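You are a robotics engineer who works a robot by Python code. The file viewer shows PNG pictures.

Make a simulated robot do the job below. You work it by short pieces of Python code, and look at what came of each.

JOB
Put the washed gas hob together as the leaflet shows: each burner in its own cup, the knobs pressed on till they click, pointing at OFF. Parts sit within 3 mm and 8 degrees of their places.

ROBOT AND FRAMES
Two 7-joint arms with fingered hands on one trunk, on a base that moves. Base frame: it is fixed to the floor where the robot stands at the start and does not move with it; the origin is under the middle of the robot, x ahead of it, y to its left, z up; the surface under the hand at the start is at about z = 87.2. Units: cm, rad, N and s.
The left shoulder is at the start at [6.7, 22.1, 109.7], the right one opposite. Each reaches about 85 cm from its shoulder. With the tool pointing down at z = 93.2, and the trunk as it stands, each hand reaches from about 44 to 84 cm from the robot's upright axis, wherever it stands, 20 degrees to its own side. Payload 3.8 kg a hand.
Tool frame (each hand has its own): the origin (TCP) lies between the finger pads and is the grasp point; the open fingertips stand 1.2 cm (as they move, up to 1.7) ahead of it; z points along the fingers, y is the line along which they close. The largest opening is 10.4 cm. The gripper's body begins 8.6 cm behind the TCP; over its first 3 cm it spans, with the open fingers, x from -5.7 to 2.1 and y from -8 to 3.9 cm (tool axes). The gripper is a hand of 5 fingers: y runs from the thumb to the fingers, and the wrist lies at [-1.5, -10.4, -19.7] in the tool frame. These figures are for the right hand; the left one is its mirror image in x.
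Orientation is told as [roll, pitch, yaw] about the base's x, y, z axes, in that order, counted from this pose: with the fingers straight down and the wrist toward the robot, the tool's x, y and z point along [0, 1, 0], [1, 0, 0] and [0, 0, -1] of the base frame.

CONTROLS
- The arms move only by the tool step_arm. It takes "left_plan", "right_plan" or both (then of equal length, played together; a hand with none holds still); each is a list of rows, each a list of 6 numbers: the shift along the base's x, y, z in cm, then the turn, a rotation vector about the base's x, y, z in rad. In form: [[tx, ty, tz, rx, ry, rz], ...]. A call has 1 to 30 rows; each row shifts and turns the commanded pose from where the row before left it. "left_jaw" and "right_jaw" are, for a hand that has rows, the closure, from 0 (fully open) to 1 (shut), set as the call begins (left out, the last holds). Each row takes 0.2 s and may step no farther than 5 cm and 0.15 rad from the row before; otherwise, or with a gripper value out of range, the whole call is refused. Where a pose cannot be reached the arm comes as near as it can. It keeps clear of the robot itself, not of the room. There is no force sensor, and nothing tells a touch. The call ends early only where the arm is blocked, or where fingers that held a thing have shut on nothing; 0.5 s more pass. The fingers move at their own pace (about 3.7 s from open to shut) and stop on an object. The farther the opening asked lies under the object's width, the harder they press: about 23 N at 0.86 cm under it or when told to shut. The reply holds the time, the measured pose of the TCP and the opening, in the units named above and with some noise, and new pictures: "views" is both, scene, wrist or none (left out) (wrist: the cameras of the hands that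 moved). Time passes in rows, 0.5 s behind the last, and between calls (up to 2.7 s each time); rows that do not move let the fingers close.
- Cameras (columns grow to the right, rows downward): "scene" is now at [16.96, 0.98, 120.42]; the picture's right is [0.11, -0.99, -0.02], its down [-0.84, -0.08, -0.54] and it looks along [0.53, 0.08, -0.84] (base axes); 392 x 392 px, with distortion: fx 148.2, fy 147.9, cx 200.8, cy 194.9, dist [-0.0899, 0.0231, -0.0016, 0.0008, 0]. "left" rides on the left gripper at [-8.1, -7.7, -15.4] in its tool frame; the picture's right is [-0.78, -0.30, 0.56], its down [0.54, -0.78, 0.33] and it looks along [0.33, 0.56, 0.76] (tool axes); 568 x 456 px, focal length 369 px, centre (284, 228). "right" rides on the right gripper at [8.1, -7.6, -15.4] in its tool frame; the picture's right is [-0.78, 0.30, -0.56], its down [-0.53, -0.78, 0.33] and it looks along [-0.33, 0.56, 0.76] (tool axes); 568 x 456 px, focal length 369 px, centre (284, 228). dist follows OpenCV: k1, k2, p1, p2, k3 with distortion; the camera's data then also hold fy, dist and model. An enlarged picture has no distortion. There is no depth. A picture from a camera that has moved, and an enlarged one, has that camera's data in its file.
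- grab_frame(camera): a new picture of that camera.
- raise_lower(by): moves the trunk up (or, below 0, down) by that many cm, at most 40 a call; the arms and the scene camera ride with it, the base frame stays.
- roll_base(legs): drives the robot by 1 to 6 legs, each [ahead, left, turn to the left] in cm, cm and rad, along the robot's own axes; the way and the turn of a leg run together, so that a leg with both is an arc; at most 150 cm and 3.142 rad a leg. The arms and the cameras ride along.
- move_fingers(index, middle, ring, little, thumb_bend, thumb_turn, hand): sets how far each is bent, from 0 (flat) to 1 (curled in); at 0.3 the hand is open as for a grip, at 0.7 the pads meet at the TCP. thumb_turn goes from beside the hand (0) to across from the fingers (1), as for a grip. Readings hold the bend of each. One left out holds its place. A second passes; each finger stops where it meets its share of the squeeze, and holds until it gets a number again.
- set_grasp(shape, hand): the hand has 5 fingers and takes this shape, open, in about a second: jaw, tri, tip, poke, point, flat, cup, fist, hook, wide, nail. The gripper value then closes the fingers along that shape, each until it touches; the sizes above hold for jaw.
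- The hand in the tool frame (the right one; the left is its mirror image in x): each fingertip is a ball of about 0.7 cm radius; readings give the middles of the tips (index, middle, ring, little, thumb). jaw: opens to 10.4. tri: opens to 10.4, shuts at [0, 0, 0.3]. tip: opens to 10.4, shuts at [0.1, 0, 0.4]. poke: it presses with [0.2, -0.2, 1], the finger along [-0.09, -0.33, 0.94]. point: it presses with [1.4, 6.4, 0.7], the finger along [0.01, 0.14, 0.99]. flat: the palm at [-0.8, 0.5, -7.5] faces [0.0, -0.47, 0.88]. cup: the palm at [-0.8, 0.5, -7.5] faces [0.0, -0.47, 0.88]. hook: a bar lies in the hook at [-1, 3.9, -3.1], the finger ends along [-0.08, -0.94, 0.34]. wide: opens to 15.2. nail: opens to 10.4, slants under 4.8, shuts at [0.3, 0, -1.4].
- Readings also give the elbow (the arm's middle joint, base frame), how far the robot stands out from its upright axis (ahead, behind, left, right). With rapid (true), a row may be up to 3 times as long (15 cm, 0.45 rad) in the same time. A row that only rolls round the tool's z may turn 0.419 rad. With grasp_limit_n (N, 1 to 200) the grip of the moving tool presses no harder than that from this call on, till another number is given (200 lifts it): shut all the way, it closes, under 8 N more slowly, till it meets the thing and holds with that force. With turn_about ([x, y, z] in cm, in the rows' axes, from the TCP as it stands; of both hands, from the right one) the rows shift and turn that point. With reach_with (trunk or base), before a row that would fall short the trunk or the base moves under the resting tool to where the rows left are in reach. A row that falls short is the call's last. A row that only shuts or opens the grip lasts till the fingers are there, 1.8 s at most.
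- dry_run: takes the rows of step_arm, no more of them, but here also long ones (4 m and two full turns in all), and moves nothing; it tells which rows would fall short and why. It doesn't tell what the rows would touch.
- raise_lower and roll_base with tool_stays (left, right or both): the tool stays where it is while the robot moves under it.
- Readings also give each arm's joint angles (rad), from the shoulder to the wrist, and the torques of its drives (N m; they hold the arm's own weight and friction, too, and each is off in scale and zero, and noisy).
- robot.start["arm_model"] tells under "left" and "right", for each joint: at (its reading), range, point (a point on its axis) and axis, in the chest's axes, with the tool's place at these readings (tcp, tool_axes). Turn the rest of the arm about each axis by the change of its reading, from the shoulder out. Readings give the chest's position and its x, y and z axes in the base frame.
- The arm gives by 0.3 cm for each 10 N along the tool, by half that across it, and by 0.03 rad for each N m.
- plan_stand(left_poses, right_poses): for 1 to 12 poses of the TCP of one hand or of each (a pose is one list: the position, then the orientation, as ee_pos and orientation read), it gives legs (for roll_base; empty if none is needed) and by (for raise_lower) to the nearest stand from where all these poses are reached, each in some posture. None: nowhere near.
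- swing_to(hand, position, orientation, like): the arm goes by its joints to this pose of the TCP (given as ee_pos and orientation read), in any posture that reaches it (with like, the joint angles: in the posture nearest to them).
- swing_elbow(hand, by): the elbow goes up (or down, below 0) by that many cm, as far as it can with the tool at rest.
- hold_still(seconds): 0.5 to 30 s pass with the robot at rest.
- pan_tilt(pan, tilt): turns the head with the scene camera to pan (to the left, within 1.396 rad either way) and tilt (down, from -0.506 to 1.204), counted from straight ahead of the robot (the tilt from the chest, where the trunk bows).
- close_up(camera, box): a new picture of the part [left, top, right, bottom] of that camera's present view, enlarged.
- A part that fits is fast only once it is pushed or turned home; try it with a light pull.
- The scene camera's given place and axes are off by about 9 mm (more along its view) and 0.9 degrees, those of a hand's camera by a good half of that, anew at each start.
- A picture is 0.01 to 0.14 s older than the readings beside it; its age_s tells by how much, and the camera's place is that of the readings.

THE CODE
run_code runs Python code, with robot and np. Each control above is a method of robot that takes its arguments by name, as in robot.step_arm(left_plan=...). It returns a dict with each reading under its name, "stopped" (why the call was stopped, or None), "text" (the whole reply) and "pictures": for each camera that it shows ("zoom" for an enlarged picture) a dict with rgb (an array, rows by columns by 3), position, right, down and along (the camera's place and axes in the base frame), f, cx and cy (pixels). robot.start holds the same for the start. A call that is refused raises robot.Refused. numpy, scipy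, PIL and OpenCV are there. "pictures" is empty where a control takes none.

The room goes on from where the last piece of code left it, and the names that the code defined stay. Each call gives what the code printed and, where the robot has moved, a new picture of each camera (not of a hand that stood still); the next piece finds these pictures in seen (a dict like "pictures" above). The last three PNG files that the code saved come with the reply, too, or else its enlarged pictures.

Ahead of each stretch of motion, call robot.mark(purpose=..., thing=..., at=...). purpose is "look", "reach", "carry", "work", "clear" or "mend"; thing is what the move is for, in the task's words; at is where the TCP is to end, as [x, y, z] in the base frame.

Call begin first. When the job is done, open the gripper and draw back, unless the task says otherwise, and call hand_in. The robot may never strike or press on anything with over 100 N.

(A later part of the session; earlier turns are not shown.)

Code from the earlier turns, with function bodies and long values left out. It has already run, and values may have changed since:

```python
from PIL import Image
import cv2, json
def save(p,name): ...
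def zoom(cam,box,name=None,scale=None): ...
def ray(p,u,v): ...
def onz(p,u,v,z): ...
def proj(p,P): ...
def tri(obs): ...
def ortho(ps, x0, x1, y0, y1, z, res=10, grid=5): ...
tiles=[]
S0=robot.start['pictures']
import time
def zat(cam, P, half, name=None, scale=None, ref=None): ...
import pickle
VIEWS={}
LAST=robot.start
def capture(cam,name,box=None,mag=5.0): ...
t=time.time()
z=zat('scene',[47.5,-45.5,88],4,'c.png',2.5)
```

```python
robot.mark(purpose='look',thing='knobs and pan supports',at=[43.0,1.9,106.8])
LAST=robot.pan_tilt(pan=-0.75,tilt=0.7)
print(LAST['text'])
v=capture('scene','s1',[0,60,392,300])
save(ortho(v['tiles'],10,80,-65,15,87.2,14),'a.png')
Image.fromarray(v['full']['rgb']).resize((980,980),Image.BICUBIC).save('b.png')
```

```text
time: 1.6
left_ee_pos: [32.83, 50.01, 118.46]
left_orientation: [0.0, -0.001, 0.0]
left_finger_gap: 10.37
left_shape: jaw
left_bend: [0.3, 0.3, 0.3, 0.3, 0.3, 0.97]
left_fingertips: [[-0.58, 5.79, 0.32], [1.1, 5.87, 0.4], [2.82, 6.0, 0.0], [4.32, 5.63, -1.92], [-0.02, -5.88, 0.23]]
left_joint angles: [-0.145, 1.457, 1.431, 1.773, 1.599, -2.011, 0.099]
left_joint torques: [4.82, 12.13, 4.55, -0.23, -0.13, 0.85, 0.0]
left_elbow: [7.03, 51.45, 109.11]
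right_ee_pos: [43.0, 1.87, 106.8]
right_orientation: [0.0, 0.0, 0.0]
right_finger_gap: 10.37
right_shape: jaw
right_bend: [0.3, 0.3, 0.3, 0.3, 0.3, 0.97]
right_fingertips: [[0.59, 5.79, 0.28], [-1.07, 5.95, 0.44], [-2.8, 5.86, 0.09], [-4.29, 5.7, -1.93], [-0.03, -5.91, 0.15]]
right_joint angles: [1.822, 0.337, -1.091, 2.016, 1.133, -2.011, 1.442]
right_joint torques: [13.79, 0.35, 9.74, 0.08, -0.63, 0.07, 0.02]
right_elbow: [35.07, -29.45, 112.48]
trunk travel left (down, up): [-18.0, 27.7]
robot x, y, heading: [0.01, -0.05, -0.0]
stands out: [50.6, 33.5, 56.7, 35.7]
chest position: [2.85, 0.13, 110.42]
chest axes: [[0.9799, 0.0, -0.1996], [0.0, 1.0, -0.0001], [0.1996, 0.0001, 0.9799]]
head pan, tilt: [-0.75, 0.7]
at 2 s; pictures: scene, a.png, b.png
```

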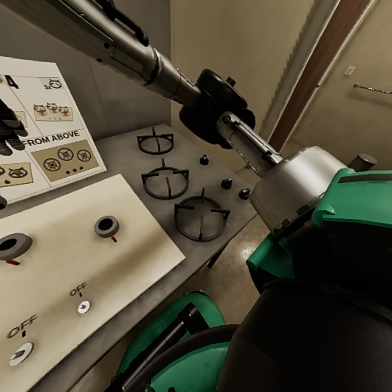

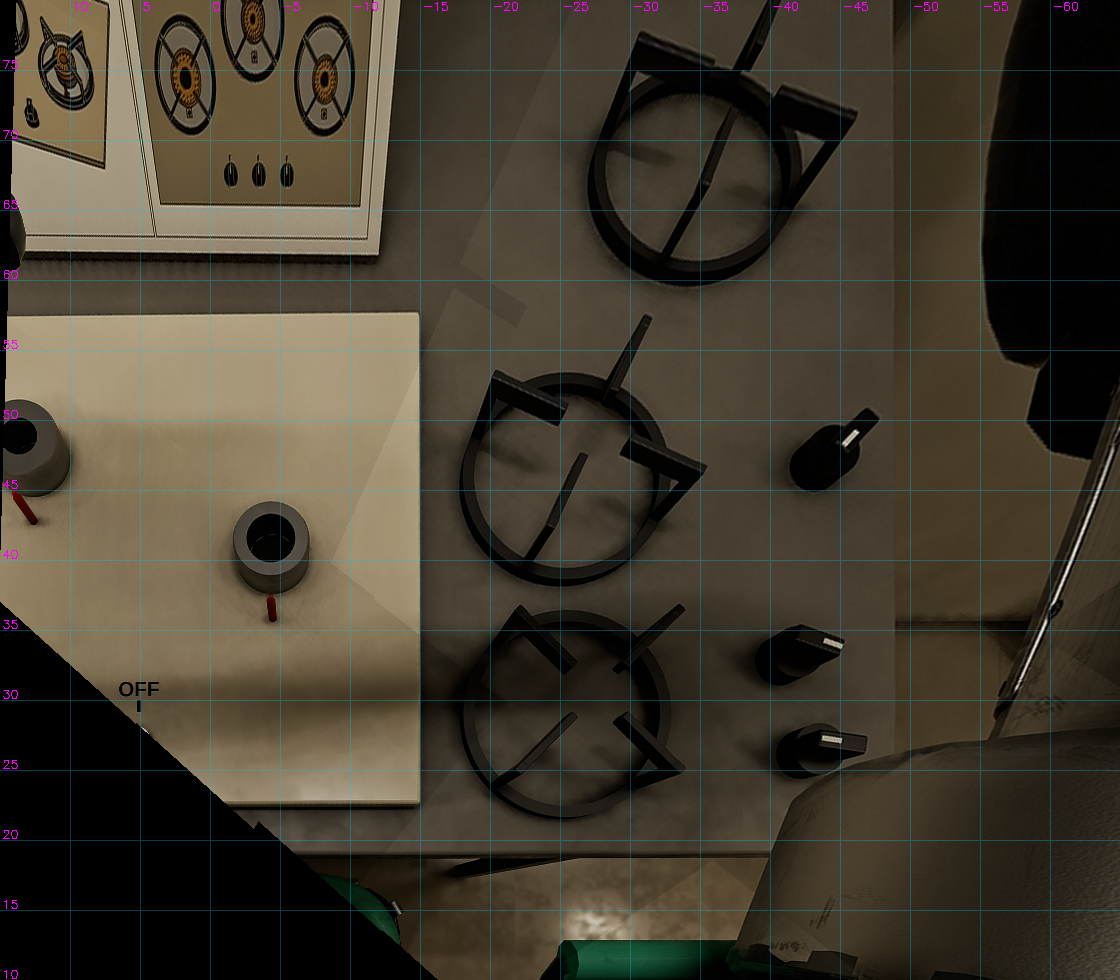

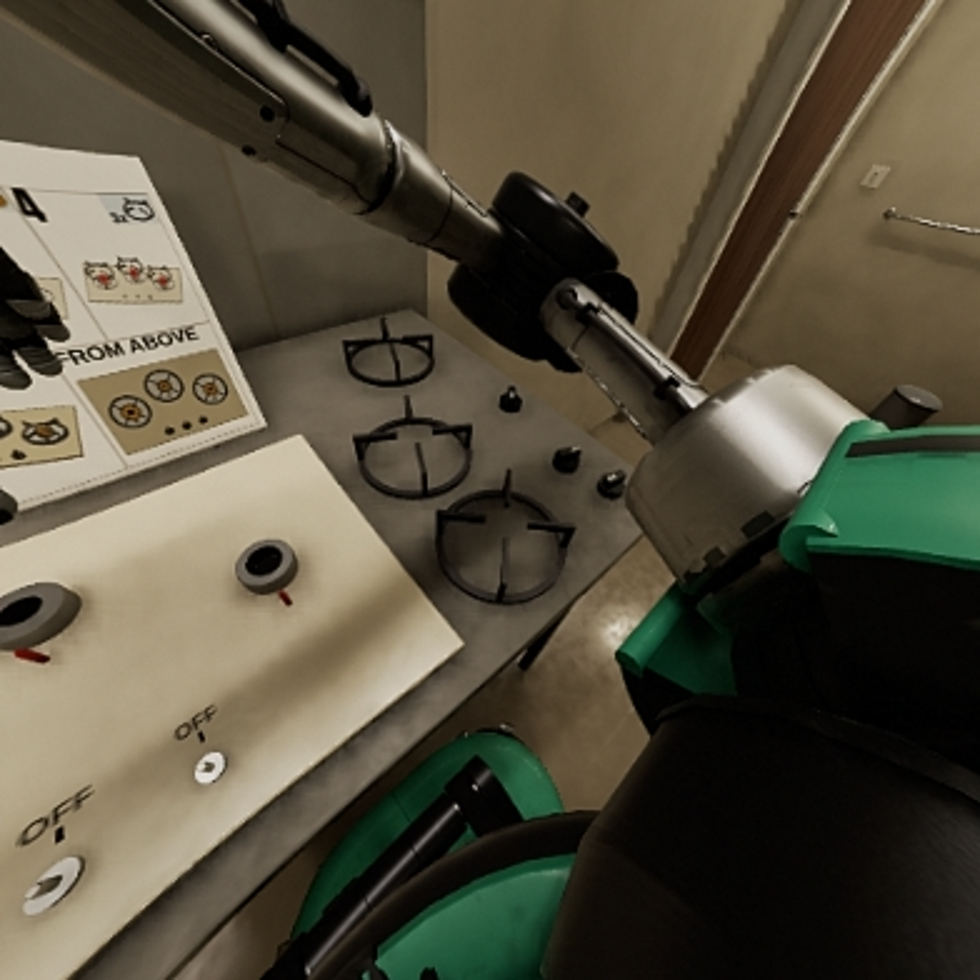

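```python
def gam(im,g=0.5): return (255*(im/255.)**g).astype(np.uint8)
ims=[]
for n,P in dict(k1=[26.5,-43.5,87.2],k2=[33.3,-42,87.2],k3=[48,-44.5,87.2]).items():
    z=zat('scene',P,4.5); VIEWS['s1']['z'][n]=z; ims.append(gam(z['rgb']))
save(np.hstack(ims),'a.png')
robot.mark(purpose='look',thing='drip bowls and burners',at=[32.8,50.0,118.5])
LAST=robot.pan_tilt(pan=0.8,tilt=0.7)
v=capture('scene','s2',[0,60,392,340])
save(ortho(v['tiles'],10,80,0,80,87.2,14),'b.png')
ims=[]
for n,P in dict(m1=[28,66,87.2],m2=[37,67,87.2],m3=[55,64,87.2]).items():
    z=zat('scene',P,6); VIEWS['s2']['z'][n]=z; ims.append(gam(z['rgb'],.7))
save(np.hstack(ims),'c.png')
```

```text
at 4 s; pictures: scene, a.png, b.png, c.png
```

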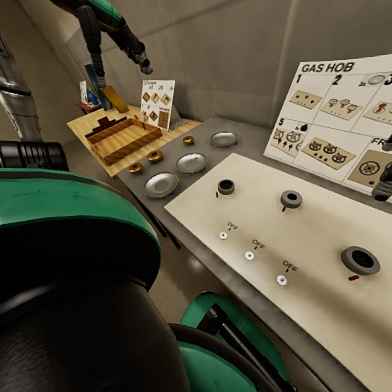

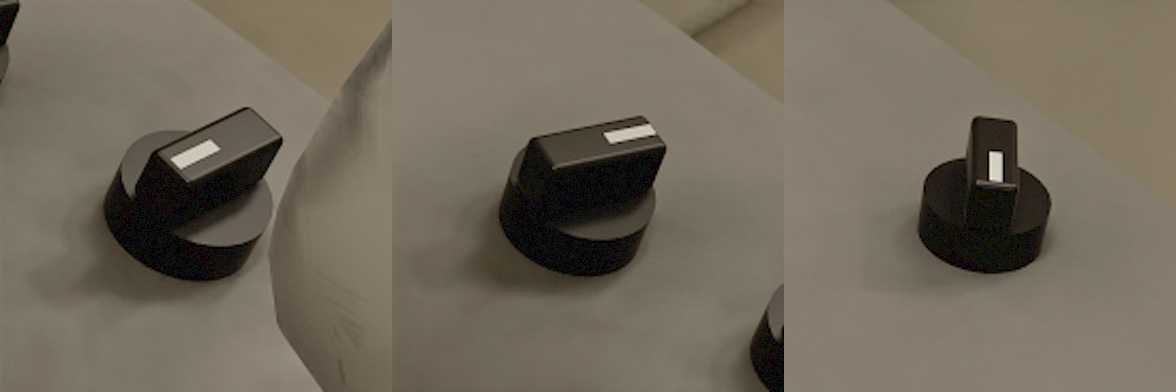

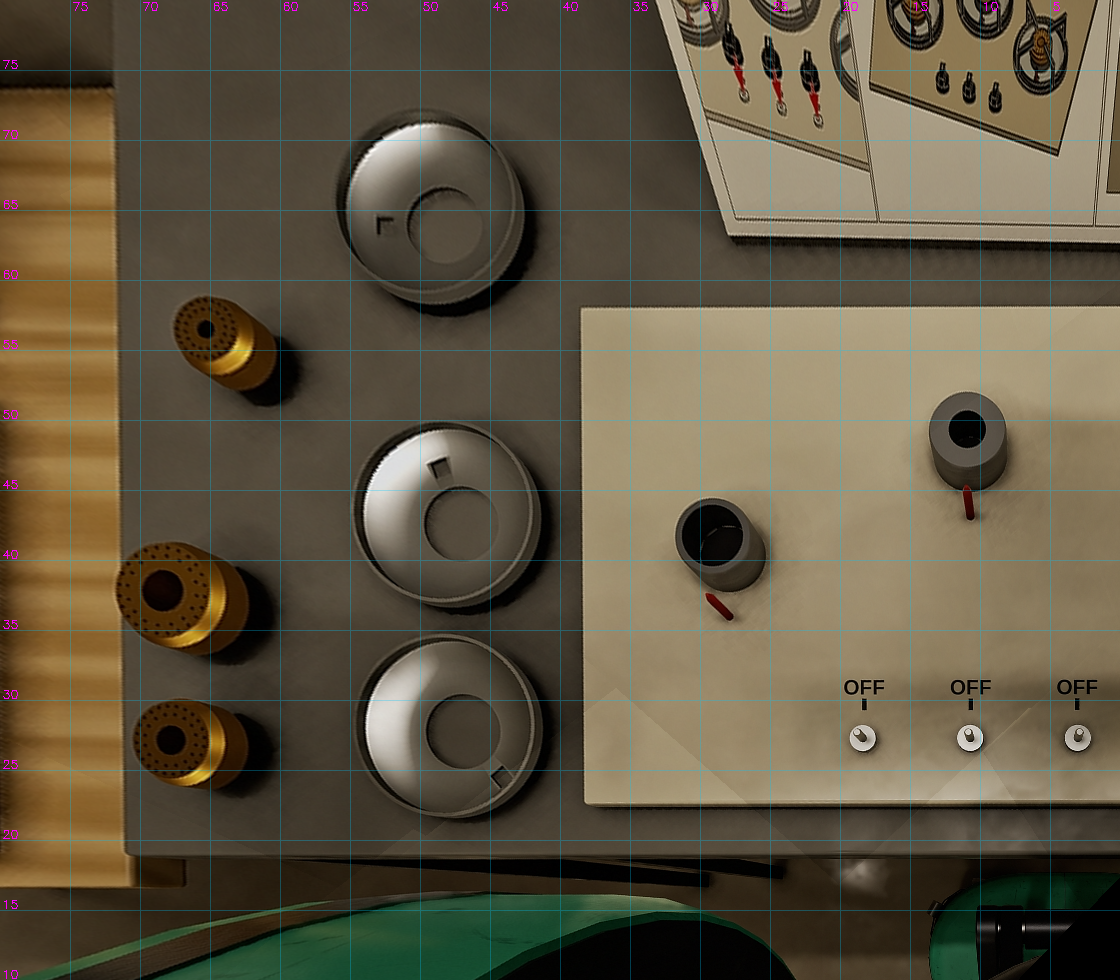

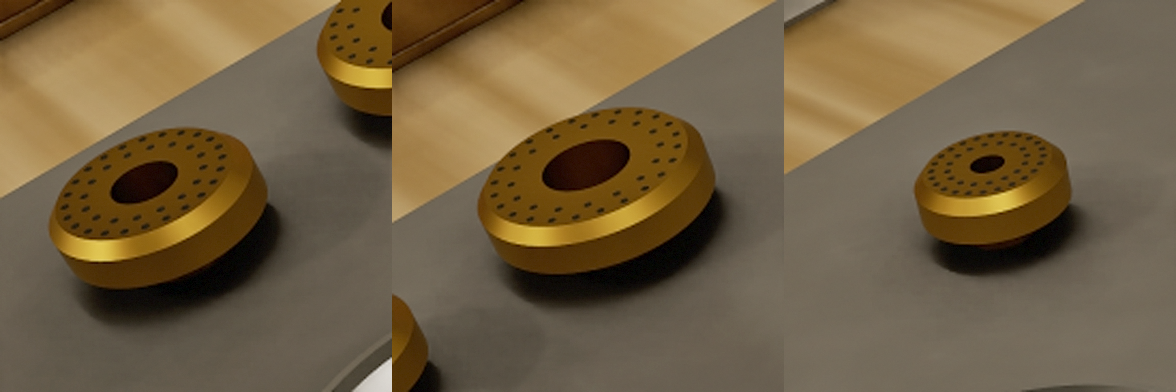

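```python
z=zoom('scene',[262,55,392,195],'a.png',2.5)
z=zoom('scene',[268,112,315,160],'b.png',2.5)
z=zoom('scene',[55,40,190,180],'c.png',2.5)
```

```text
at 4 s; pictures: a.png, b.png, c.png
```

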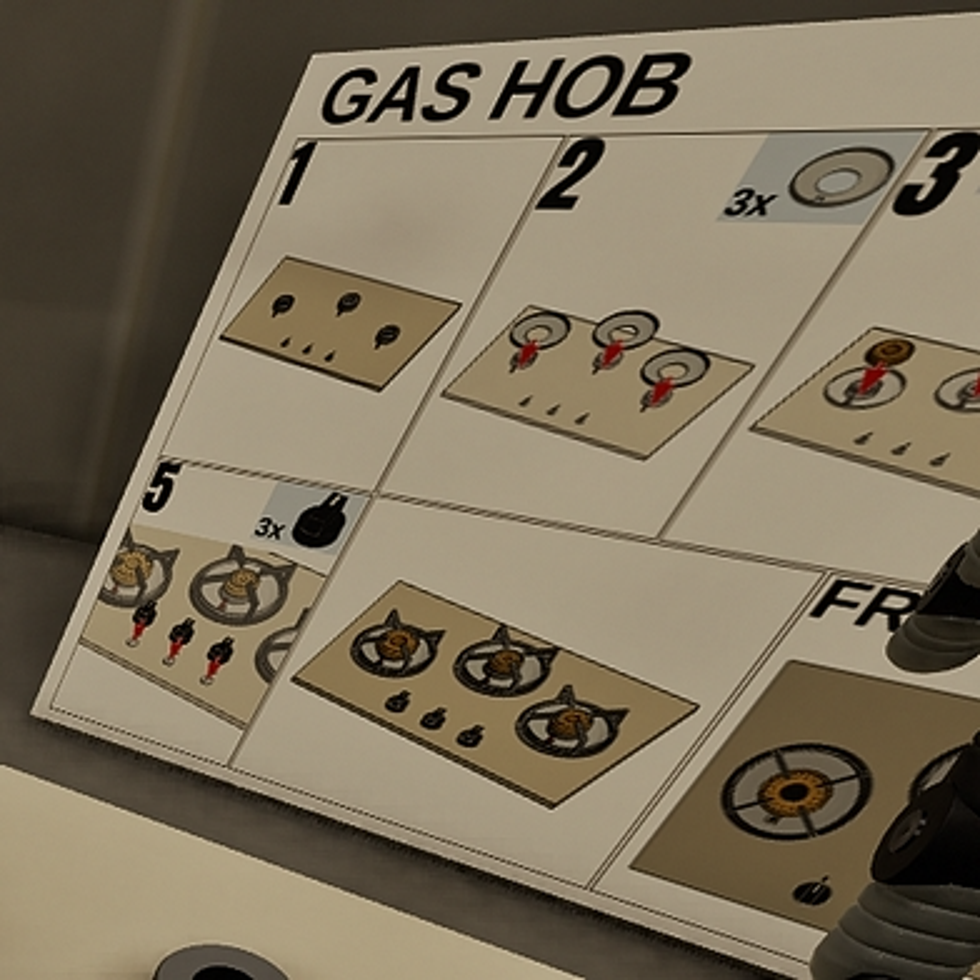

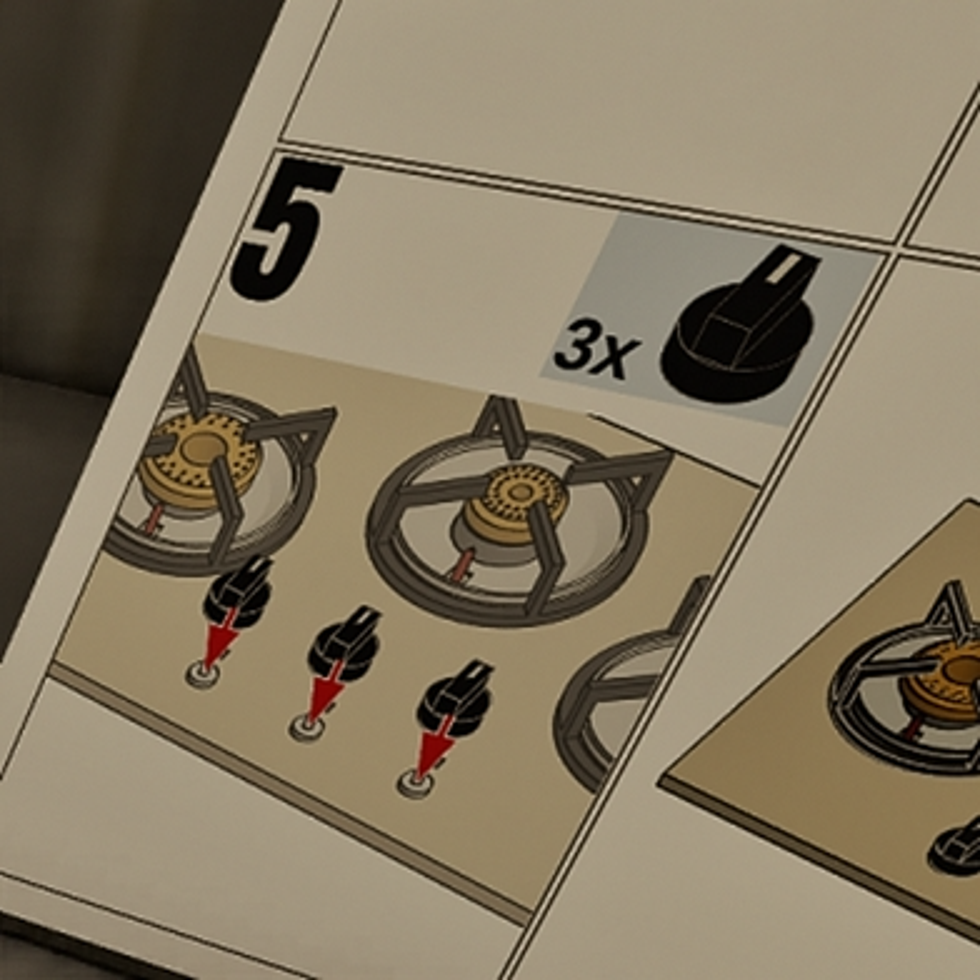

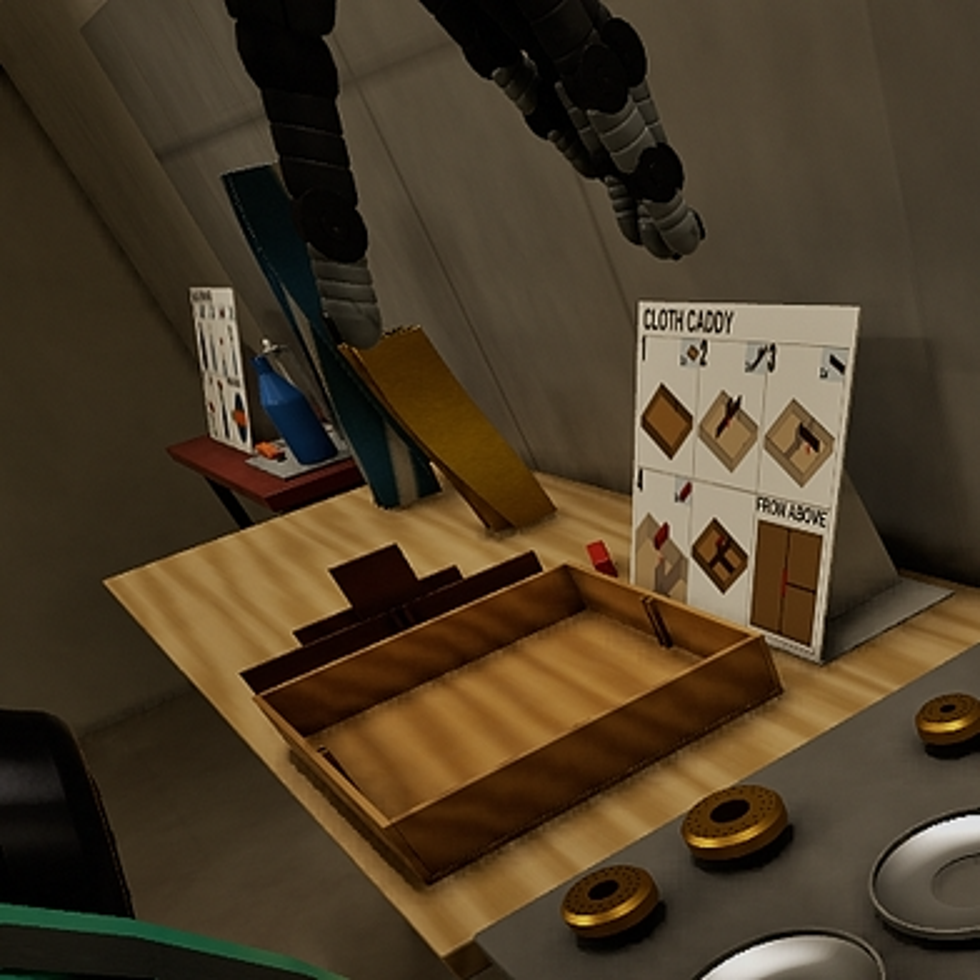

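```python
from scipy.spatial.transform import Rotation as Rot
from scipy.optimize import least_squares
from scipy import ndimage
CAL={c:np.zeros(7) for c in('scene','left','right')}
def cor(p,cam,cal=None,ex=None):
    d=(cal or CAL)[cam]
    R=np.stack([p['right'],p['down'],p['along']],1)
    U,_,Vt=np.linalg.svd(R); R=U@Vt
    q=dict(p); pos=np.array(p['position'])+R@d[:3]; R=R@Rot.from_rotvec(d[3:6]).as_matrix()
    if ex is not None:
        pos=pos+ex[:3]; R=Rot.from_rotvec(ex[3:6]).as_matrix()@R
    q['position']=pos; q['right'],q['down'],q['along']=R.T
    q['f']=p['f']*(1+d[6])
    if 'fy' in p: q['fy']=p['fy']*(1+d[6])
    return q
def pin(p): # ideal unit pinhole of the same pose
    return dict(position=p['position'],right=p['right'],down=p['down'],along=p['along'],f=1.,cx=0.,cy=0.)
man={'s0':((75,65,10),dict(FL=(256,175),FR=(812,170),NL=(259,527),NR=(812,525),c1=(344,337),c2=(526,260),c3=(710,335),BL=(361,122),BR=(783,127),b1=(175,476),b2=(173,327),b3=(162,116))),
'l0':((75,65,14),dict(FL=(357,223),BL=(497,147),b1=(227,638),b2=(226,431),b3=(210,133))),
'r0':((75,25,14),dict(c2=(194,370),c3=(433,471),FR=(562,241),BR=(522,181))),
's1':((80,15,14),dict(FR=(419,313),NR=(419,802),c3=(271,538),BR=(379,254))),
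's2':((80,80,14),dict(FL=(581,309),NL=(584,802),c1=(712,535),c2=(967,429),b1=(463,732),b2=(462,523),b3=(445,226),BL=(728,234)))}
obs=[];pts={}
for vn,((x1,y1,res),d) in man.items():
    for k,(c,r_) in d.items():
        P=np.array([x1-r_/res,y1-c/res,87.2]); pts.setdefault(k,P)
        obs.append((vn,k,proj(pin(VIEWS[vn]['full']),P)))
names=list(pts)
SIG={'scene':np.array([.5,.5,.9,.009,.009,.009,.003]),'left':np.array([.3,.3,.4,.005,.005,.005,.003])};SIG['right']=SIG['left']
def unp(x):
    return {c:x[7*i:7*i+7] for i,c in enumerate(('scene','left','right'))},{k:x[21+3*i:24+3*i] for i,k in enumerate(names)}
def f(x):
    cal,P=unp(x); r=[]
    for vn,k,uv in obs:
        v=VIEWS[vn]; r.append((proj(cor(pin(v['full']),v['cam'],cal),P[k])-uv)/0.002)
    for c in cal: r.append(cal[c]/SIG[c])
    r.append([(P[k][2]-P['FL'][2])/0.01 for k in('FR','NL','NR')]); r.append([(P[k][2]-P['c1'][2])/0.01 for k in('c2','c3')]); r.append([(P[k][2]-P['b1'][2])/0.01 for k in('b2','b3')])
    return np.concatenate(r)
s=least_squares(f,np.concatenate([np.zeros(21)]+[pts[k] for k in names]))
cal,P=unp(s.x); np.set_printoptions(precision=4,suppress=True,linewidth=160)
print(s.cost,cal); 
for k in P: print(k,P[k])
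CAL={c:cal[c].copy() for c in cal}
```

```text
9.883396442737876 {'scene': array([ 0.3223, -0.3584,  1.6606, -0.0002, -0.0025,  0.0069,  0.0009]), 'left': array([ 0.1457,  0.2432,  0.184 , -0.0038,  0.0028,  0.0038,  0.0005]), 'right': array([ 0.0705, -0.2617, -0.8146,  0.0022,  0.001 , -0.0012, -0.0016])}
FL [59.2136 39.5436 85.8809]
FR [ 59.0571 -16.3156  85.881 ]
NL [23.763  39.4962 85.8808]
NR [ 23.6247 -16.173   85.881 ]
c1 [41.3397 28.8938 87.9122]
c2 [48.4058 11.5677 87.9123]
c3 [41.2178 -5.6514 87.912 ]
BL [65.0969 29.2511 85.3983]
BR [ 63.8531 -13.5235  85.548 ]
b1 [29.2112 49.2006 85.0221]
b2 [44.5865 49.2388 85.0224]
b3 [66.4718 50.3293 85.0218]
at 4 s; pictures: none, as the robot has not moved
```

```python
R0=np.array([[0,1,0],[1,0,0],[0,0,-1.]]).T
def toolR(o): return Rot.from_euler('xyz',o).as_matrix()@R0
def tool(rd,h): return np.array(rd[h+'_ee_pos']),toolR(rd[h+'_orientation'])
def tips(rd,h):
    p,R=tool(rd,h); return p+np.array(rd[h+'_fingertips'])@R.T
def render(v,P,half,size=600,cal=True):
    # virtual camera turned toward P, composed from the stored tiles; returns picture dict (calibrated)
    cam=v['cam']; c=lambda p:(cor(p,cam,ex=v.get('ex')) if cal else p)
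    F=c(v['full']); d=np.array(P,float)-F['position']; D=np.linalg.norm(d); a=d/D
    r=np.cross(F['down'],a); r/=np.linalg.norm(r); dn=np.cross(a,r)
    q=dict(position=F['position'],right=r,down=dn,along=a,f=size/2*D/half,cx=size/2,cy=size/2)
    U,V=np.meshgrid(np.arange(size),np.arange(size))
    W=F['position']+((U-size/2)/q['f'])[...,None]*r+((V-size/2)/q['f'])[...,None]*dn+a
    out=np.zeros((size,size,3),np.uint8); best=np.full((size,size),-1.)
    for p in [v['full']]+v['tiles']+list(v['z'].values()):
        p=c(p); h,w=p['rgb'].shape[:2]
        uv=proj(p,W[::20,::20]); m=(uv[...,0]>1)&(uv[...,0]<w-2)&(uv[...,1]>1)&(uv[...,1]<h-2)
        if not m.any(): continue
        sc=min(p['f'],q['f']*1.5)*(1+0.5*m.mean())
        uv=proj(p,W).astype(np.float32)
        m=(uv[...,0]>1)&(uv[...,0]<w-2)&(uv[...,1]>1)&(uv[...,1]<h-2)&(sc>best)
        im=cv2.remap(p['rgb'],uv[...,0]-0.5,uv[...,1]-0.5,cv2.INTER_CUBIC); out[m]=im[m]; best[m]=sc
    q['rgb']=out; return q
def draw(q,P,col=(0,255,0),closed=False,dots=False):
    uv=proj(q,np.asarray(P,float))
    if dots:
        for a in uv.reshape(-1,2): cv2.circle(q['rgb'],tuple(int(t) for t in np.round(a*16)),16,col,-1,cv2.LINE_AA,4)
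    else: cv2.polylines(q['rgb'],[np.round(uv*16).astype(np.int32)],closed,col,1,cv2.LINE_AA,4)
def ball(q,C,r,col=(0,255,0)):
    a=C-q['position']; a=a/np.linalg.norm(a); e=np.cross(a,[0.1,0.2,1]); e/=np.linalg.norm(e); g=np.cross(a,e)
    t=np.linspace(0,2*np.pi,40)[:,None]; draw(q,C+r*(np.cos(t)*e+np.sin(t)*g),col)
ims=[]
for vn,h in [('s0','right'),('s2','left'),('r0','right'),('l0','left'),('s1','right'),('s2','right')]:
    v=VIEWS[vn]; T=tips(v['read'],h); row=[]
    for C in (T[:3].mean(0),T[4]):
        q=render(v,C,3.5,400); q['rgb']=gam(q['rgb'],.6)
        for t in T: ball(q,t,0.7)
        row.append(q['rgb'])
    ims.append(np.vstack(row))
save(np.hstack(ims[:3]),'a.png');save(np.hstack(ims[3:]),'b.png')
```

```text
at 4 s; pictures: a.png, b.png
```

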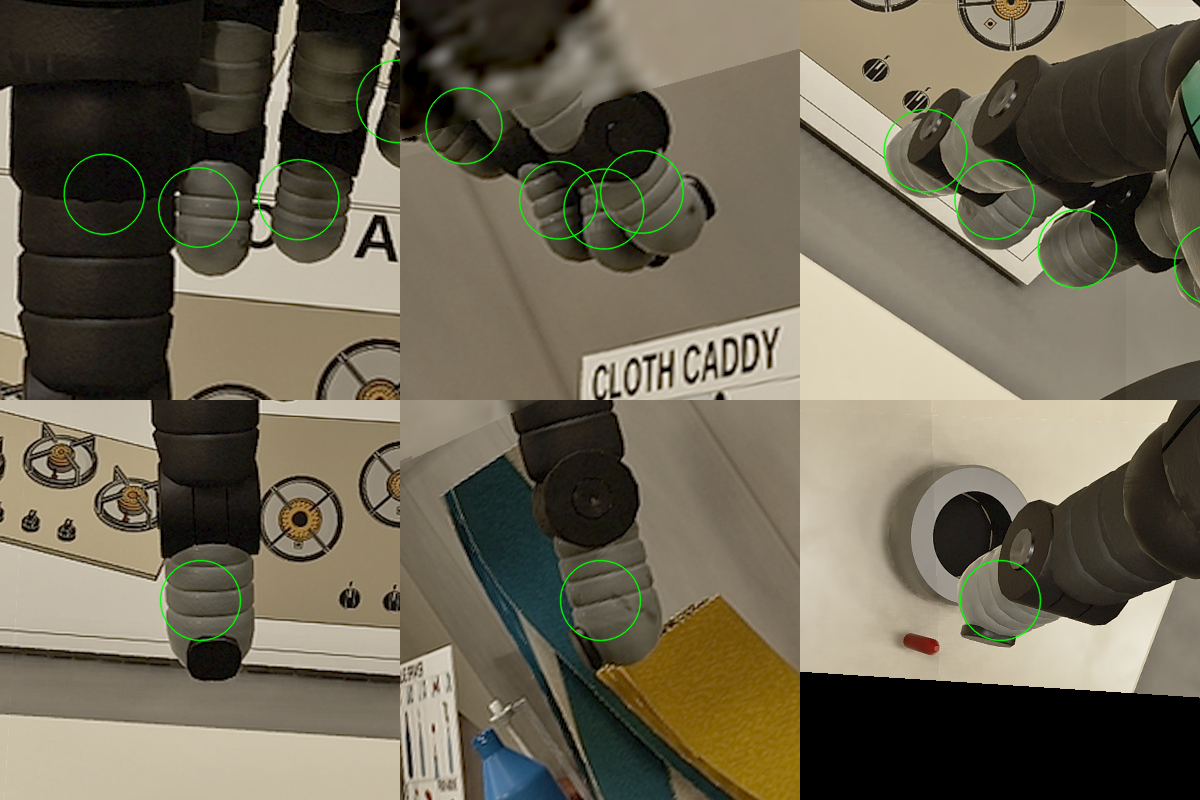

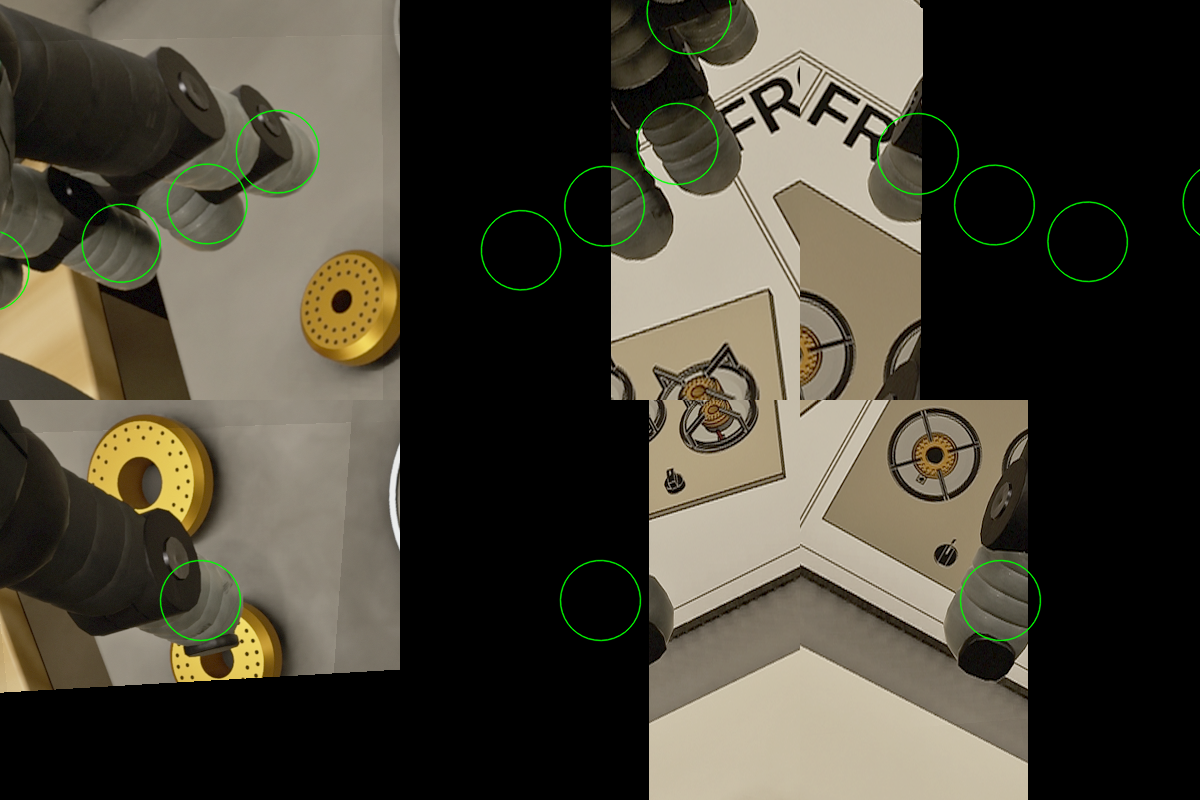

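```python
AM=robot.start['arm_model']
def fk(h,q,chest,full=False):
    m=AM[h]; R=np.eye(3); t=np.zeros(3); P=[];A=[]
    for i in range(7):
        a=np.array(m['axis'][i]); a=a/np.linalg.norm(a); p=np.array(m['point'][i])
        P.append(R@p+t); A.append(R@a)
        Ri=cv2.Rodrigues(a*(q[i]-m['at'][i]))[0]
        t=R@(p-Ri@p)+t; R=R@Ri
    cp,cR=chest
    tp=cR@(R@np.array(m['tcp'])+t)+cp; tR=cR@R@np.array(m['tool_axes']).T
    if full: return tp,tR,np.array(P)@cR.T+cp,np.array(A)@cR.T
    return tp,tR
def chest_of(rd): return np.array(rd['chest position']),np.array(rd['chest axes']).T
print(fk('left',LAST['left_joint angles'],chest_of(LAST),True))
d=np.deg2rad
LP=[[29.2,49.2,86.5,0,0,d(-50)],[41.3,28.9,88,0,0,d(-91)],[44.6,49.2,86.5,0,0,d(-100)],[48.4,11.6,88,0,0,d(61)],[66.5,50.3,86.5,0,0,d(-70)],[41.2,-5.6,88,0,0,d(20)],
[28,65,89,0,0,d(45)],[37.5,65.5,89,0,0,d(45)],[55.5,63.5,89,0,0,0]]
print(robot.plan_stand(left_poses=LP)['text'])
RP=[[30,-26,90,0,0,d(-45)],[47,-26,90,0,0,d(-25)],[68,-36,90,0,0,d(-25)],[41.3,28.9,92,0,0,d(45)],[48.4,11.6,92,0,0,d(45)],[41.2,-5.6,92,0,0,d(45)],
[27,-43,89,0,0,0],[33.5,-41.5,89,0,0,d(-20)],[47.5,-44,89,0,0,d(45)],[28,19.5,90,0,0,d(90)],[28,11.7,90,0,0,d(90)],[28,4,90,0,0,d(90)]]
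print(robot.plan_stand(right_poses=RP)['text'])
print(robot.plan_stand(right_poses=RP,left_poses=LP)['text'])
```

```text
(array([ 32.7674,  50.0564, 118.5478]), array([[ 0.0015,  1.    , -0.0003],
       [ 1.    , -0.0015, -0.0009],
       [-0.001 , -0.0003, -1.    ]]), array([[  6.7442,  15.32  , 109.6457],
       [  6.7442,  22.23  , 109.645 ],
       [  6.4107,  30.9296, 108.7088],
       [  6.9956,  51.5698, 109.1317],
       [ 12.0104,  53.581 , 118.6012],
       [ 22.3331,  51.5842, 138.2726],
       [ 25.6399,  51.5772, 133.8722]]), array([[-0.    , -1.    ,  0.    ],
       [ 0.9409, -0.    , -0.3388],
       [ 0.0385, -0.9935,  0.1068],
       [ 0.8848, -0.0158, -0.4657],
       [-0.4626,  0.0894, -0.8821],
       [-0.0805, -0.995 , -0.0586],
       [-0.6016,  0.0017,  0.7988]]))
legs: [[0.0, 15.0, 0.0], [0.0, 0.0, -1.047]]
by: 0.0
legs: [[0.0, 0.0, 0.262]]
by: 20.0
legs: None
by: None
at 4 s; pictures: scene
```

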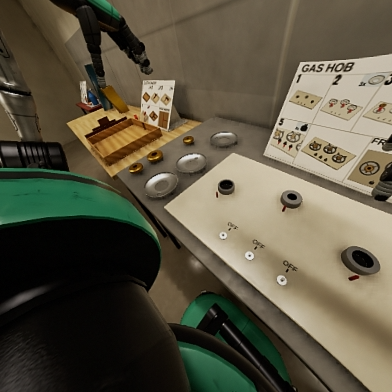

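```python
I3=(np.zeros(3),np.eye(3))
for h in('left','right'):
    for a in fk(h,np.zeros(7),I3,True): print(a)
r=robot.dry_run(left_plan=[[-3.6,-0.8,-25,0,0,-0.87]]);print(r['text']); print({k:v for k,v in r.items() if k not in('text','pictures')})
```

```text
[  0.4608  20.6247 -84.0087]
[[-0.0001  0.7987 -0.6016]
 [ 1.      0.0002  0.0001]
 [ 0.0002 -0.6016 -0.7987]]
[[  3.97    15.19     0.02  ]
 [  3.9701  22.1      0.02  ]
 [  3.9758  22.1013  -8.7361]
 [  6.9443  22.1094 -29.1746]
 [  3.9856  22.1153 -39.6677]
 [  3.9859  22.1154 -61.9721]
 [  3.9812  22.1178 -67.4764]]
[[ 0.     -1.     -0.0001]
 [ 1.     -0.      0.0003]
 [-0.0002 -0.0001  1.    ]
 [ 0.0001 -1.     -0.0001]
 [-0.0002 -0.0002  1.    ]
 [ 0.0001 -1.     -0.0002]
 [-0.0003 -0.0001  1.    ]]
[  0.459  -20.6159 -84.029 ]
[[-0.0001  0.7988 -0.6016]
 [ 1.      0.0001 -0.    ]
 [ 0.     -0.6016 -0.7988]]
[[  3.97   -15.22     0.02  ]
 [  3.9707 -22.12     0.0191]
 [  3.9704 -22.1247  -8.7429]
 [  6.9328 -22.1236 -29.1847]
 [  3.9764 -22.1275 -39.6806]
 [  3.9816 -22.1246 -61.9861]
 [  3.9838 -22.1195 -67.4904]]
[[ 0.     -1.     -0.0001]
 [-1.      0.     -0.0003]
 [ 0.0003  0.0001 -1.    ]
 [ 0.0001 -1.     -0.0001]
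 [ 0.0003  0.     -1.    ]
 [ 0.0001 -1.     -0.0001]
 [ 0.0003  0.0001 -1.    ]]
every row is in reach
left fingertips at the last pose, as now bent (base frame): [[32.4, 44.3, 93.3], [33.8, 45.3, 93.2], [35.2, 46.3, 93.5], [36.1, 47.5, 95.4], [25.4, 53.6, 93.3]]
{'stopped': None, 'every row is in reach': '', 'left fingertips at the last pose, as now bent (base frame)': [[32.4, 44.3, 93.3], [33.8, 45.3, 93.2], [35.2, 46.3, 93.5], [36.1, 47.5, 95.4], [25.4, 53.6, 93.3]]}
at 4 s; pictures: scene
```

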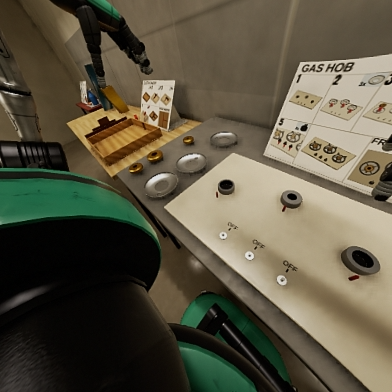

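```python
def RX(a): a=np.asarray(a,float);c,s=np.cos(a),np.sin(a);o=np.ones_like(a);z=0*o;return np.stack([np.stack([o,z,z],-1),np.stack([z,c,-s],-1),np.stack([z,s,c],-1)],-2)
def RY(a): a=np.asarray(a,float);c,s=np.cos(a),np.sin(a);o=np.ones_like(a);z=0*o;return np.stack([np.stack([c,z,s],-1),np.stack([z,o,z],-1),np.stack([-s,z,c],-1)],-2)
def RZ(a): a=np.asarray(a,float);c,s=np.cos(a),np.sin(a);o=np.ones_like(a);z=0*o;return np.stack([np.stack([c,-s,z],-1),np.stack([s,c,z],-1),np.stack([z,z,o],-1)],-2)
T0=np.array([[0,.7988,-.6016],[1,0,0],[0,-.6016,-.7988]]); RNG=np.array(AM['left']['range'])
MY=np.diag([1,-1,1.]);MX=np.diag([-1,1,1.])
PH=np.deg2rad(np.arange(-40,141,4.))
def ik_all(h,p,R,chest):
    cp,cR=chest; p=cR.T@(np.array(p)-cp); R=cR.T@R
    if h=='right': p=MY@p; R=MY@R@MX
    S=np.array([3.97,22.11,0.02]); W=p+R@np.array([1.5,-10.44,-19.72]); w=W-S; L=np.linalg.norm(w)
    a=np.array([2.97,0,-29.2]); b=np.array([-2.96,0,-32.8]); la,lb=np.linalg.norm(a),np.linalg.norm(b)
    c=(L*L-la*la-lb*lb)/(2*la*lb)
    if abs(c)>1: return None
    q4=np.arccos(c)+np.arctan2(2.97,29.2)+np.arctan2(2.96,32.8)
    w0=a+RY(-q4)@b; u0=w0/L; e0=a-(a@u0)*u0; e0/=np.linalg.norm(e0); F0=np.stack([u0,e0,np.cross(u0,e0)],1)
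    u=w/L; dn=np.array([-0.3,0,-1.]); dn-=(dn@u)*u; dn/=np.linalg.norm(dn); out=np.cross(u,dn)
    e=np.cos(PH)[:,None]*dn+np.sin(PH)[:,None]*out
    Rs=np.stack([np.broadcast_to(u,e.shape),e,np.cross(u,e)],-1)@F0.T
    q2=-np.arcsin(Rs[:,1,2]); q1=-np.arctan2(Rs[:,0,2],Rs[:,2,2]); q3=np.arctan2(Rs[:,1,0],Rs[:,1,1])
    Rw=np.swapaxes(Rs@RY(-q4),1,2)@R@T0.T
    be=np.arccos(np.clip(Rw[:,2,2],-1,1)); q5=np.arctan2(Rw[:,1,2],Rw[:,0,2]); q7=np.arctan2(Rw[:,2,1],-Rw[:,2,0])
    Q=np.stack([q1,q2,q3,np.full_like(q1,q4),q5,-be,q7],1)
    E=S+Rs@a
    mg=np.minimum(Q-RNG[:,0],RNG[:,1]-Q); mg[:,3]=np.minimum(mg[:,3],q4-0.35)
    m=mg.min(1)
    # keep elbow off the chest
    m=np.minimum(m,(np.hypot(np.maximum(E[:,0]-5,0),np.maximum(E[:,1]-10,0))-13)/20)
    if h=='right': E=E@MY
    return Q,m,E@cR.T+cp
def chest_at(x,y,hd,up):
    cp,cR=chest_of(robot.start); Z=RZ(hd); return Z@(cp+[0,0,up])+[x,y,0],Z@cR
def marg(h,p,yaw,chest):
    s=ik_all(h,p,RZ(yaw)@R0,chest)
    return -9 if s is None else s[1].max()
Q,m,E=ik_all('right',*tool(LAST,'right'),chest_of(LAST)); i=np.argmin(np.abs(Q-LAST['right_joint angles']).sum(1)); print(Q[i],m[i],E[i],np.rad2deg(PH[i]))
def yawrange(h,p,chest,th=0.1):
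    ys=np.arange(-180,180,10); return ''.join('#' if (mm:=marg(h,p,d(y),chest))>0.25 else '+' if mm>th else '.' if mm>0 else ' ' for y in ys)
LPT=dict(b1=[29.2,49.2,86.5],b2=[44.6,49.2,86.5],b3=[66.5,50.3,86.5],m1=[28,65,89],m2=[37.5,65.5,89],m3=[55.5,63.5,89],c1=[41.3,28.9,92],c2=[48.4,11.6,92],c3=[41.2,-5.6,92])
for st in [(0,0,0,10),(0,0,0,20),(0,10,0,15),(-8,10,0,20),(0,5,0,27)]:
    print(st); print('    -180     -90      0        90')
    for k,p in LPT.items(): print(k,'|'+yawrange('left',p,chest_at(*st))+'|')
```

```text
[ 1.8118  0.337  -1.0834  2.0211  1.126  -2.0161  1.4392] -0.008939098664534573 [ 35.0913 -29.1582 112.1797] 104.0
(0, 0, 0, 10)
    -180     -90      0        90
b1 |.+++################+++++++++++++.  |
b2 | .++############################++. |
b3 |                .##########         |
m1 |+.  .++++#######################++++|
m2 |++         +########################|
m3 |                +#############      |
c1 |###############++......+++#++.  .+##|
c2 |###########################+.  .++##|
c3 |########################++.  .+++###|
(0, 0, 0, 20)
    -180     -90      0        90
b1 |.++#############################++..|
b2 |.  .+++##########################++.|
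b3 |                  .+####+           |
m1 |++..  ...+##########################|
m2 |             +######################|
m3 |                  +#########+       |
c1 |##################+++++####++.  .+##|
c2 |##########################++.   ++##|
c3 |########################++.   ++++##|
(0, 10, 0, 15)
    -180     -90      0        90
b1 |################+++........+++.. .+#|
b2 |+#############################++.. .|
b3 |              +############+        |
m1 |  ++##########################++++. |
m2 |  .++############################++.|
m3 |             +##################    |
c1 |##############+++...++++##+.  .++###|
c2 |##########################++.  .++##|
c3 |.++#################+++..           |
(-8, 10, 0, 20)
    -180     -90      0        90
b1 |+############################++....+|
b2 |       .########################+++ |
b3 |                                    |
m1 |  .++############################++.|
m2 |          .#########################|
m3 |                 .########+         |
c1 |###########################++.  .++#|
c2 |     +#####################++       |
c3 |     +##############++.             |
(0, 5, 0, 27)
    -180     -90      0        90
b1 |++#############################++..+|
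b2 |++.   ++##########################++|
b3 |                    +++             |
m1 |+..  .+############################+|
m2 |.           +#######################|
m3 |                 .##########.       |
c1 |###########################++. .++##|
c2 |###########################++.. .++#|
c3 |.+#####################+++.         |
at 4 s; pictures: none, as the robot has not moved
```

```python
RPT=dict(g1=[30.5,-26.5,90],g2=[47,-26.5,90],g3=[66,-35,90],k1=[27.5,-43.5,88],k2=[34,-42,88],k3=[48,-44.5,88],c1=[41.3,28.9,94],c2=[48.4,11.6,94],c3=[41.2,-5.6,94],p1=[28.5,19.3,90],p2=[28.5,11.6,90],p3=[28.5,4,90])
for st in [(0,0,0,10),(0,0,0,20),(0,5,0,12),(0,0,0,27),(-12,0,0,15),(-12,0,0,25)]:
    print(st); print('    -180     -90      0        90')
    for k,p in RPT.items(): print(k,'|'+yawrange('right',p,chest_at(*st))+'|')
for st in [(0,0,0,14),(0,5,0,14),(3,5,0,14),(0,5,-0.2,14)]:
    print(st); print('    -180     -90      0        90')
    for k,p in LPT.items(): print(k,'|'+yawrange('left',p,chest_at(*st))+'|')
```

```text
(0, 0, 0, 10)
    -180     -90      0        90
g1 |#####++. .              .+++########|
g2 |##+.  ..+#######++##################|
g3 |        #################           |
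k1 |++. ...+..       .+++###########++++|
k2 |++. ..+++++......+++###############+|
k3 |  ..+############################++.|
c1 |                    .+++++++++.     |
c2 |          ..++####################+ |
c3 |#####++.  .+####+++++++++###########|
p1 |+..             ..++###############+|
p2 |###++++....  .++++###++++###########|
p3 |########+++   .+#++.......+++#######|
(0, 0, 0, 20)
    -180     -90      0        90
g1 |#####++...+...     ...+++###########|
g2 |##+.  .++###########################|
g3 |         +#############+            |
k1 |++. .++##++++++++###################|
k2 |++...++#############################|
k3 | ..++##########################+++. |
c1 |                    ..+++++++.      |
c2 |           .+++##################+  |
c3 |######+.  .++#######+###############|
p1 |..             ..++###############++|
p2 |###+++....  ..+++###################|
p3 |########++.  .++####+++++###########|
(0, 5, 0, 12)
    -180     -90      0        90
g1 |####+.  ..           ..+++##########|
g2 |#+.  ..+############################|
g3 |        +##############+            |
k1 |.  .++++++.....+++##############++++|
k2 |+   .++###+++++++##################+|
k3 |..++##########################+++.  |
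c1 |                 .+++#########++.   |
c2 |++...  ..+++########################|
c3 |#####++.  .+##+++.....+++###########|
p1 |##++...      ...+++#################|
p2 |######++++.  .++##++++++++++########|
p3 |#########++.  .++..      ..+++######|
(0, 0, 0, 27)
    -180     -90      0        90
g1 |#####+++.++##+++++++################|
g2 |#+....++############################|
g3 |           ###########              |
k1 |++..++##############################|
k2 |+.+.++#############################+|
k3 | .+########################+        |
c1 |                    ..+++++..       |
c2 |            .++#################    |
c3 |#####++. ..+########################|
p1 |.              .++################+.|
p2 |##+++....  ..++++###################|
p3 |########++. .++#####################|
(-12, 0, 0, 15)
    -180     -90      0        90
g1 |###+.  .++###++++++++###############|
g2 |    +#########################.     |
g3 |                                    |
k1 |+. .+++############################+|
k2 |.  .++#############################+|
k3 |      ##################+           |
c1 |                      ...           |
c2 |              .+############        |
c3 |#++.  .++###########################|
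p1 |              ..++##############++. |
p2 |+++....   ..+++#####################|
p3 |######+.  .++#######################|
(-12, 0, 0, 25)
    -180     -90      0        90
g1 |##++....+###########################|
g2 |      +####################+        |
g3 |                                    |
k1 |..++++############################++|
k2 |..+++############################++.|
k3 |        +#############+             |
c1 |                                    |
c2 |               .++########+         |
c3 |     .+++########################+  |
p1 |               .+++############+.   |
p2 |.         ..+++####################+|
p3 |####++.  .++########################|
(0, 0, 0, 14)
    -180     -90      0        90
b1 |.+###################+++++++###++.  |
b2 |  .+############################++..|
b3 |                 +########.         |
m1 |+.   .+#############################|
m2 |#.          +#######################|
m3 |                 ############+      |
c1 |###############++++...+++##++.  .+##|
c2 |##########################++.  .++##|
c3 |########################++.  .+++###|
(0, 5, 0, 14)
    -180     -90      0        90
b1 |+#################++++....+++#++...+|
b2 |.++############################++.  |
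b3 |               .###########         |
m1 |.  .+###########################++++|
m2 |+.  .+++###########################+|
m3 |               ################     |
c1 |##############+++.....+++#++.  .+###|
c2 |##########################++.  .++##|
c3 |######################++++.   ....++|
(3, 5, 0, 14)
    -180     -90      0        90
b1 |+#################+++.......++++. .+|
b2 |.+#############################++.  |
b3 |              +##############       |
m1 |.  .+++#########################++++|
m2 |.   .+############################++|
m3 |              ##################.   |
c1 |#############++...    ..+++.  .++###|
c2 |#########################++.  .++###|
c3 |######################+++.   ...+++#|
(0, 5, -0.2, 14)
    -180     -90      0        90
b1 |+++++#############+++.......++++.. .|
b2 |.+#############################++.  |
b3 |              ###############.      |
m1 |....++++++######################+++.|
m2 |+.  .++#########################++++|
m3 |              +#################+   |
c1 |############+++..      ..++.  .++###|
c2 |################++#######++.  .+####|
c3 |#######################++.  .++#####|
at 4 s; pictures: none, as the robot has not moved
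```

```python
robot.mark(purpose='reach',thing='drip bowls (trunk up to working height)',at=[32.8,50.0,132.5])
LAST=robot.raise_lower(by=14)
print(LAST['text'])
capture('scene','s3',[60,60,392,370])
capture('right','r1',mag=4)
capture('left','l1',[150,0,568,456],mag=4)
pickle.dump(VIEWS,open('views.pkl','wb'))
```

```text
time: 5.9
left_ee_pos: [32.77, 49.86, 132.34]
left_orientation: [0.003, -0.002, 0.0]
left_finger_gap: 10.37
left_shape: jaw
left_bend: [0.3, 0.3, 0.3, 0.3, 0.3, 0.97]
left_fingertips: [[-0.58, 5.79, 0.32], [1.1, 5.87, 0.4], [2.82, 6.0, 0.0], [4.32, 5.63, -1.92], [-0.02, -5.88, 0.23]]
left_joint angles: [0.326, 1.463, 0.735, 1.733, 1.524, -1.943, 0.093]
left_joint torques: [6.02, 12.11, 4.92, 0.35, -0.19, 0.8, -0.03]
left_elbow: [4.94, 51.57, 124.09]
right_ee_pos: [43.07, 1.81, 120.68]
right_orientation: [-0.002, 0.003, 0.003]
right_finger_gap: 10.37
right_shape: jaw
right_bend: [0.3, 0.3, 0.3, 0.3, 0.3, 0.97]
right_fingertips: [[0.59, 5.79, 0.28], [-1.07, 5.95, 0.44], [-2.8, 5.86, 0.09], [-4.29, 5.7, -1.93], [-0.03, -5.91, 0.15]]
right_joint angles: [1.543, 0.291, -1.025, 1.906, 0.956, -2.009, 1.276]
right_joint torques: [13.79, -0.39, 9.63, 0.74, -0.47, 0.2, 0.05]
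right_elbow: [31.15, -28.28, 124.24]
trunk travel left (down, up): [-32.0, 13.7]
robot x, y, heading: [0.02, -0.05, -0.0]
stands out: [50.8, 33.5, 56.9, 34.4]
chest position: [-1.5, 0.07, 124.91]
chest axes: [[0.9987, 0.0, -0.0509], [0.0, 1.0, -0.0002], [0.0509, 0.0002, 0.9987]]
head pan, tilt: [0.799, 0.7]
at 6 s; pictures: scene, right, left, 252_zoom.png, 253_zoom.png, 254_zoom.png
```

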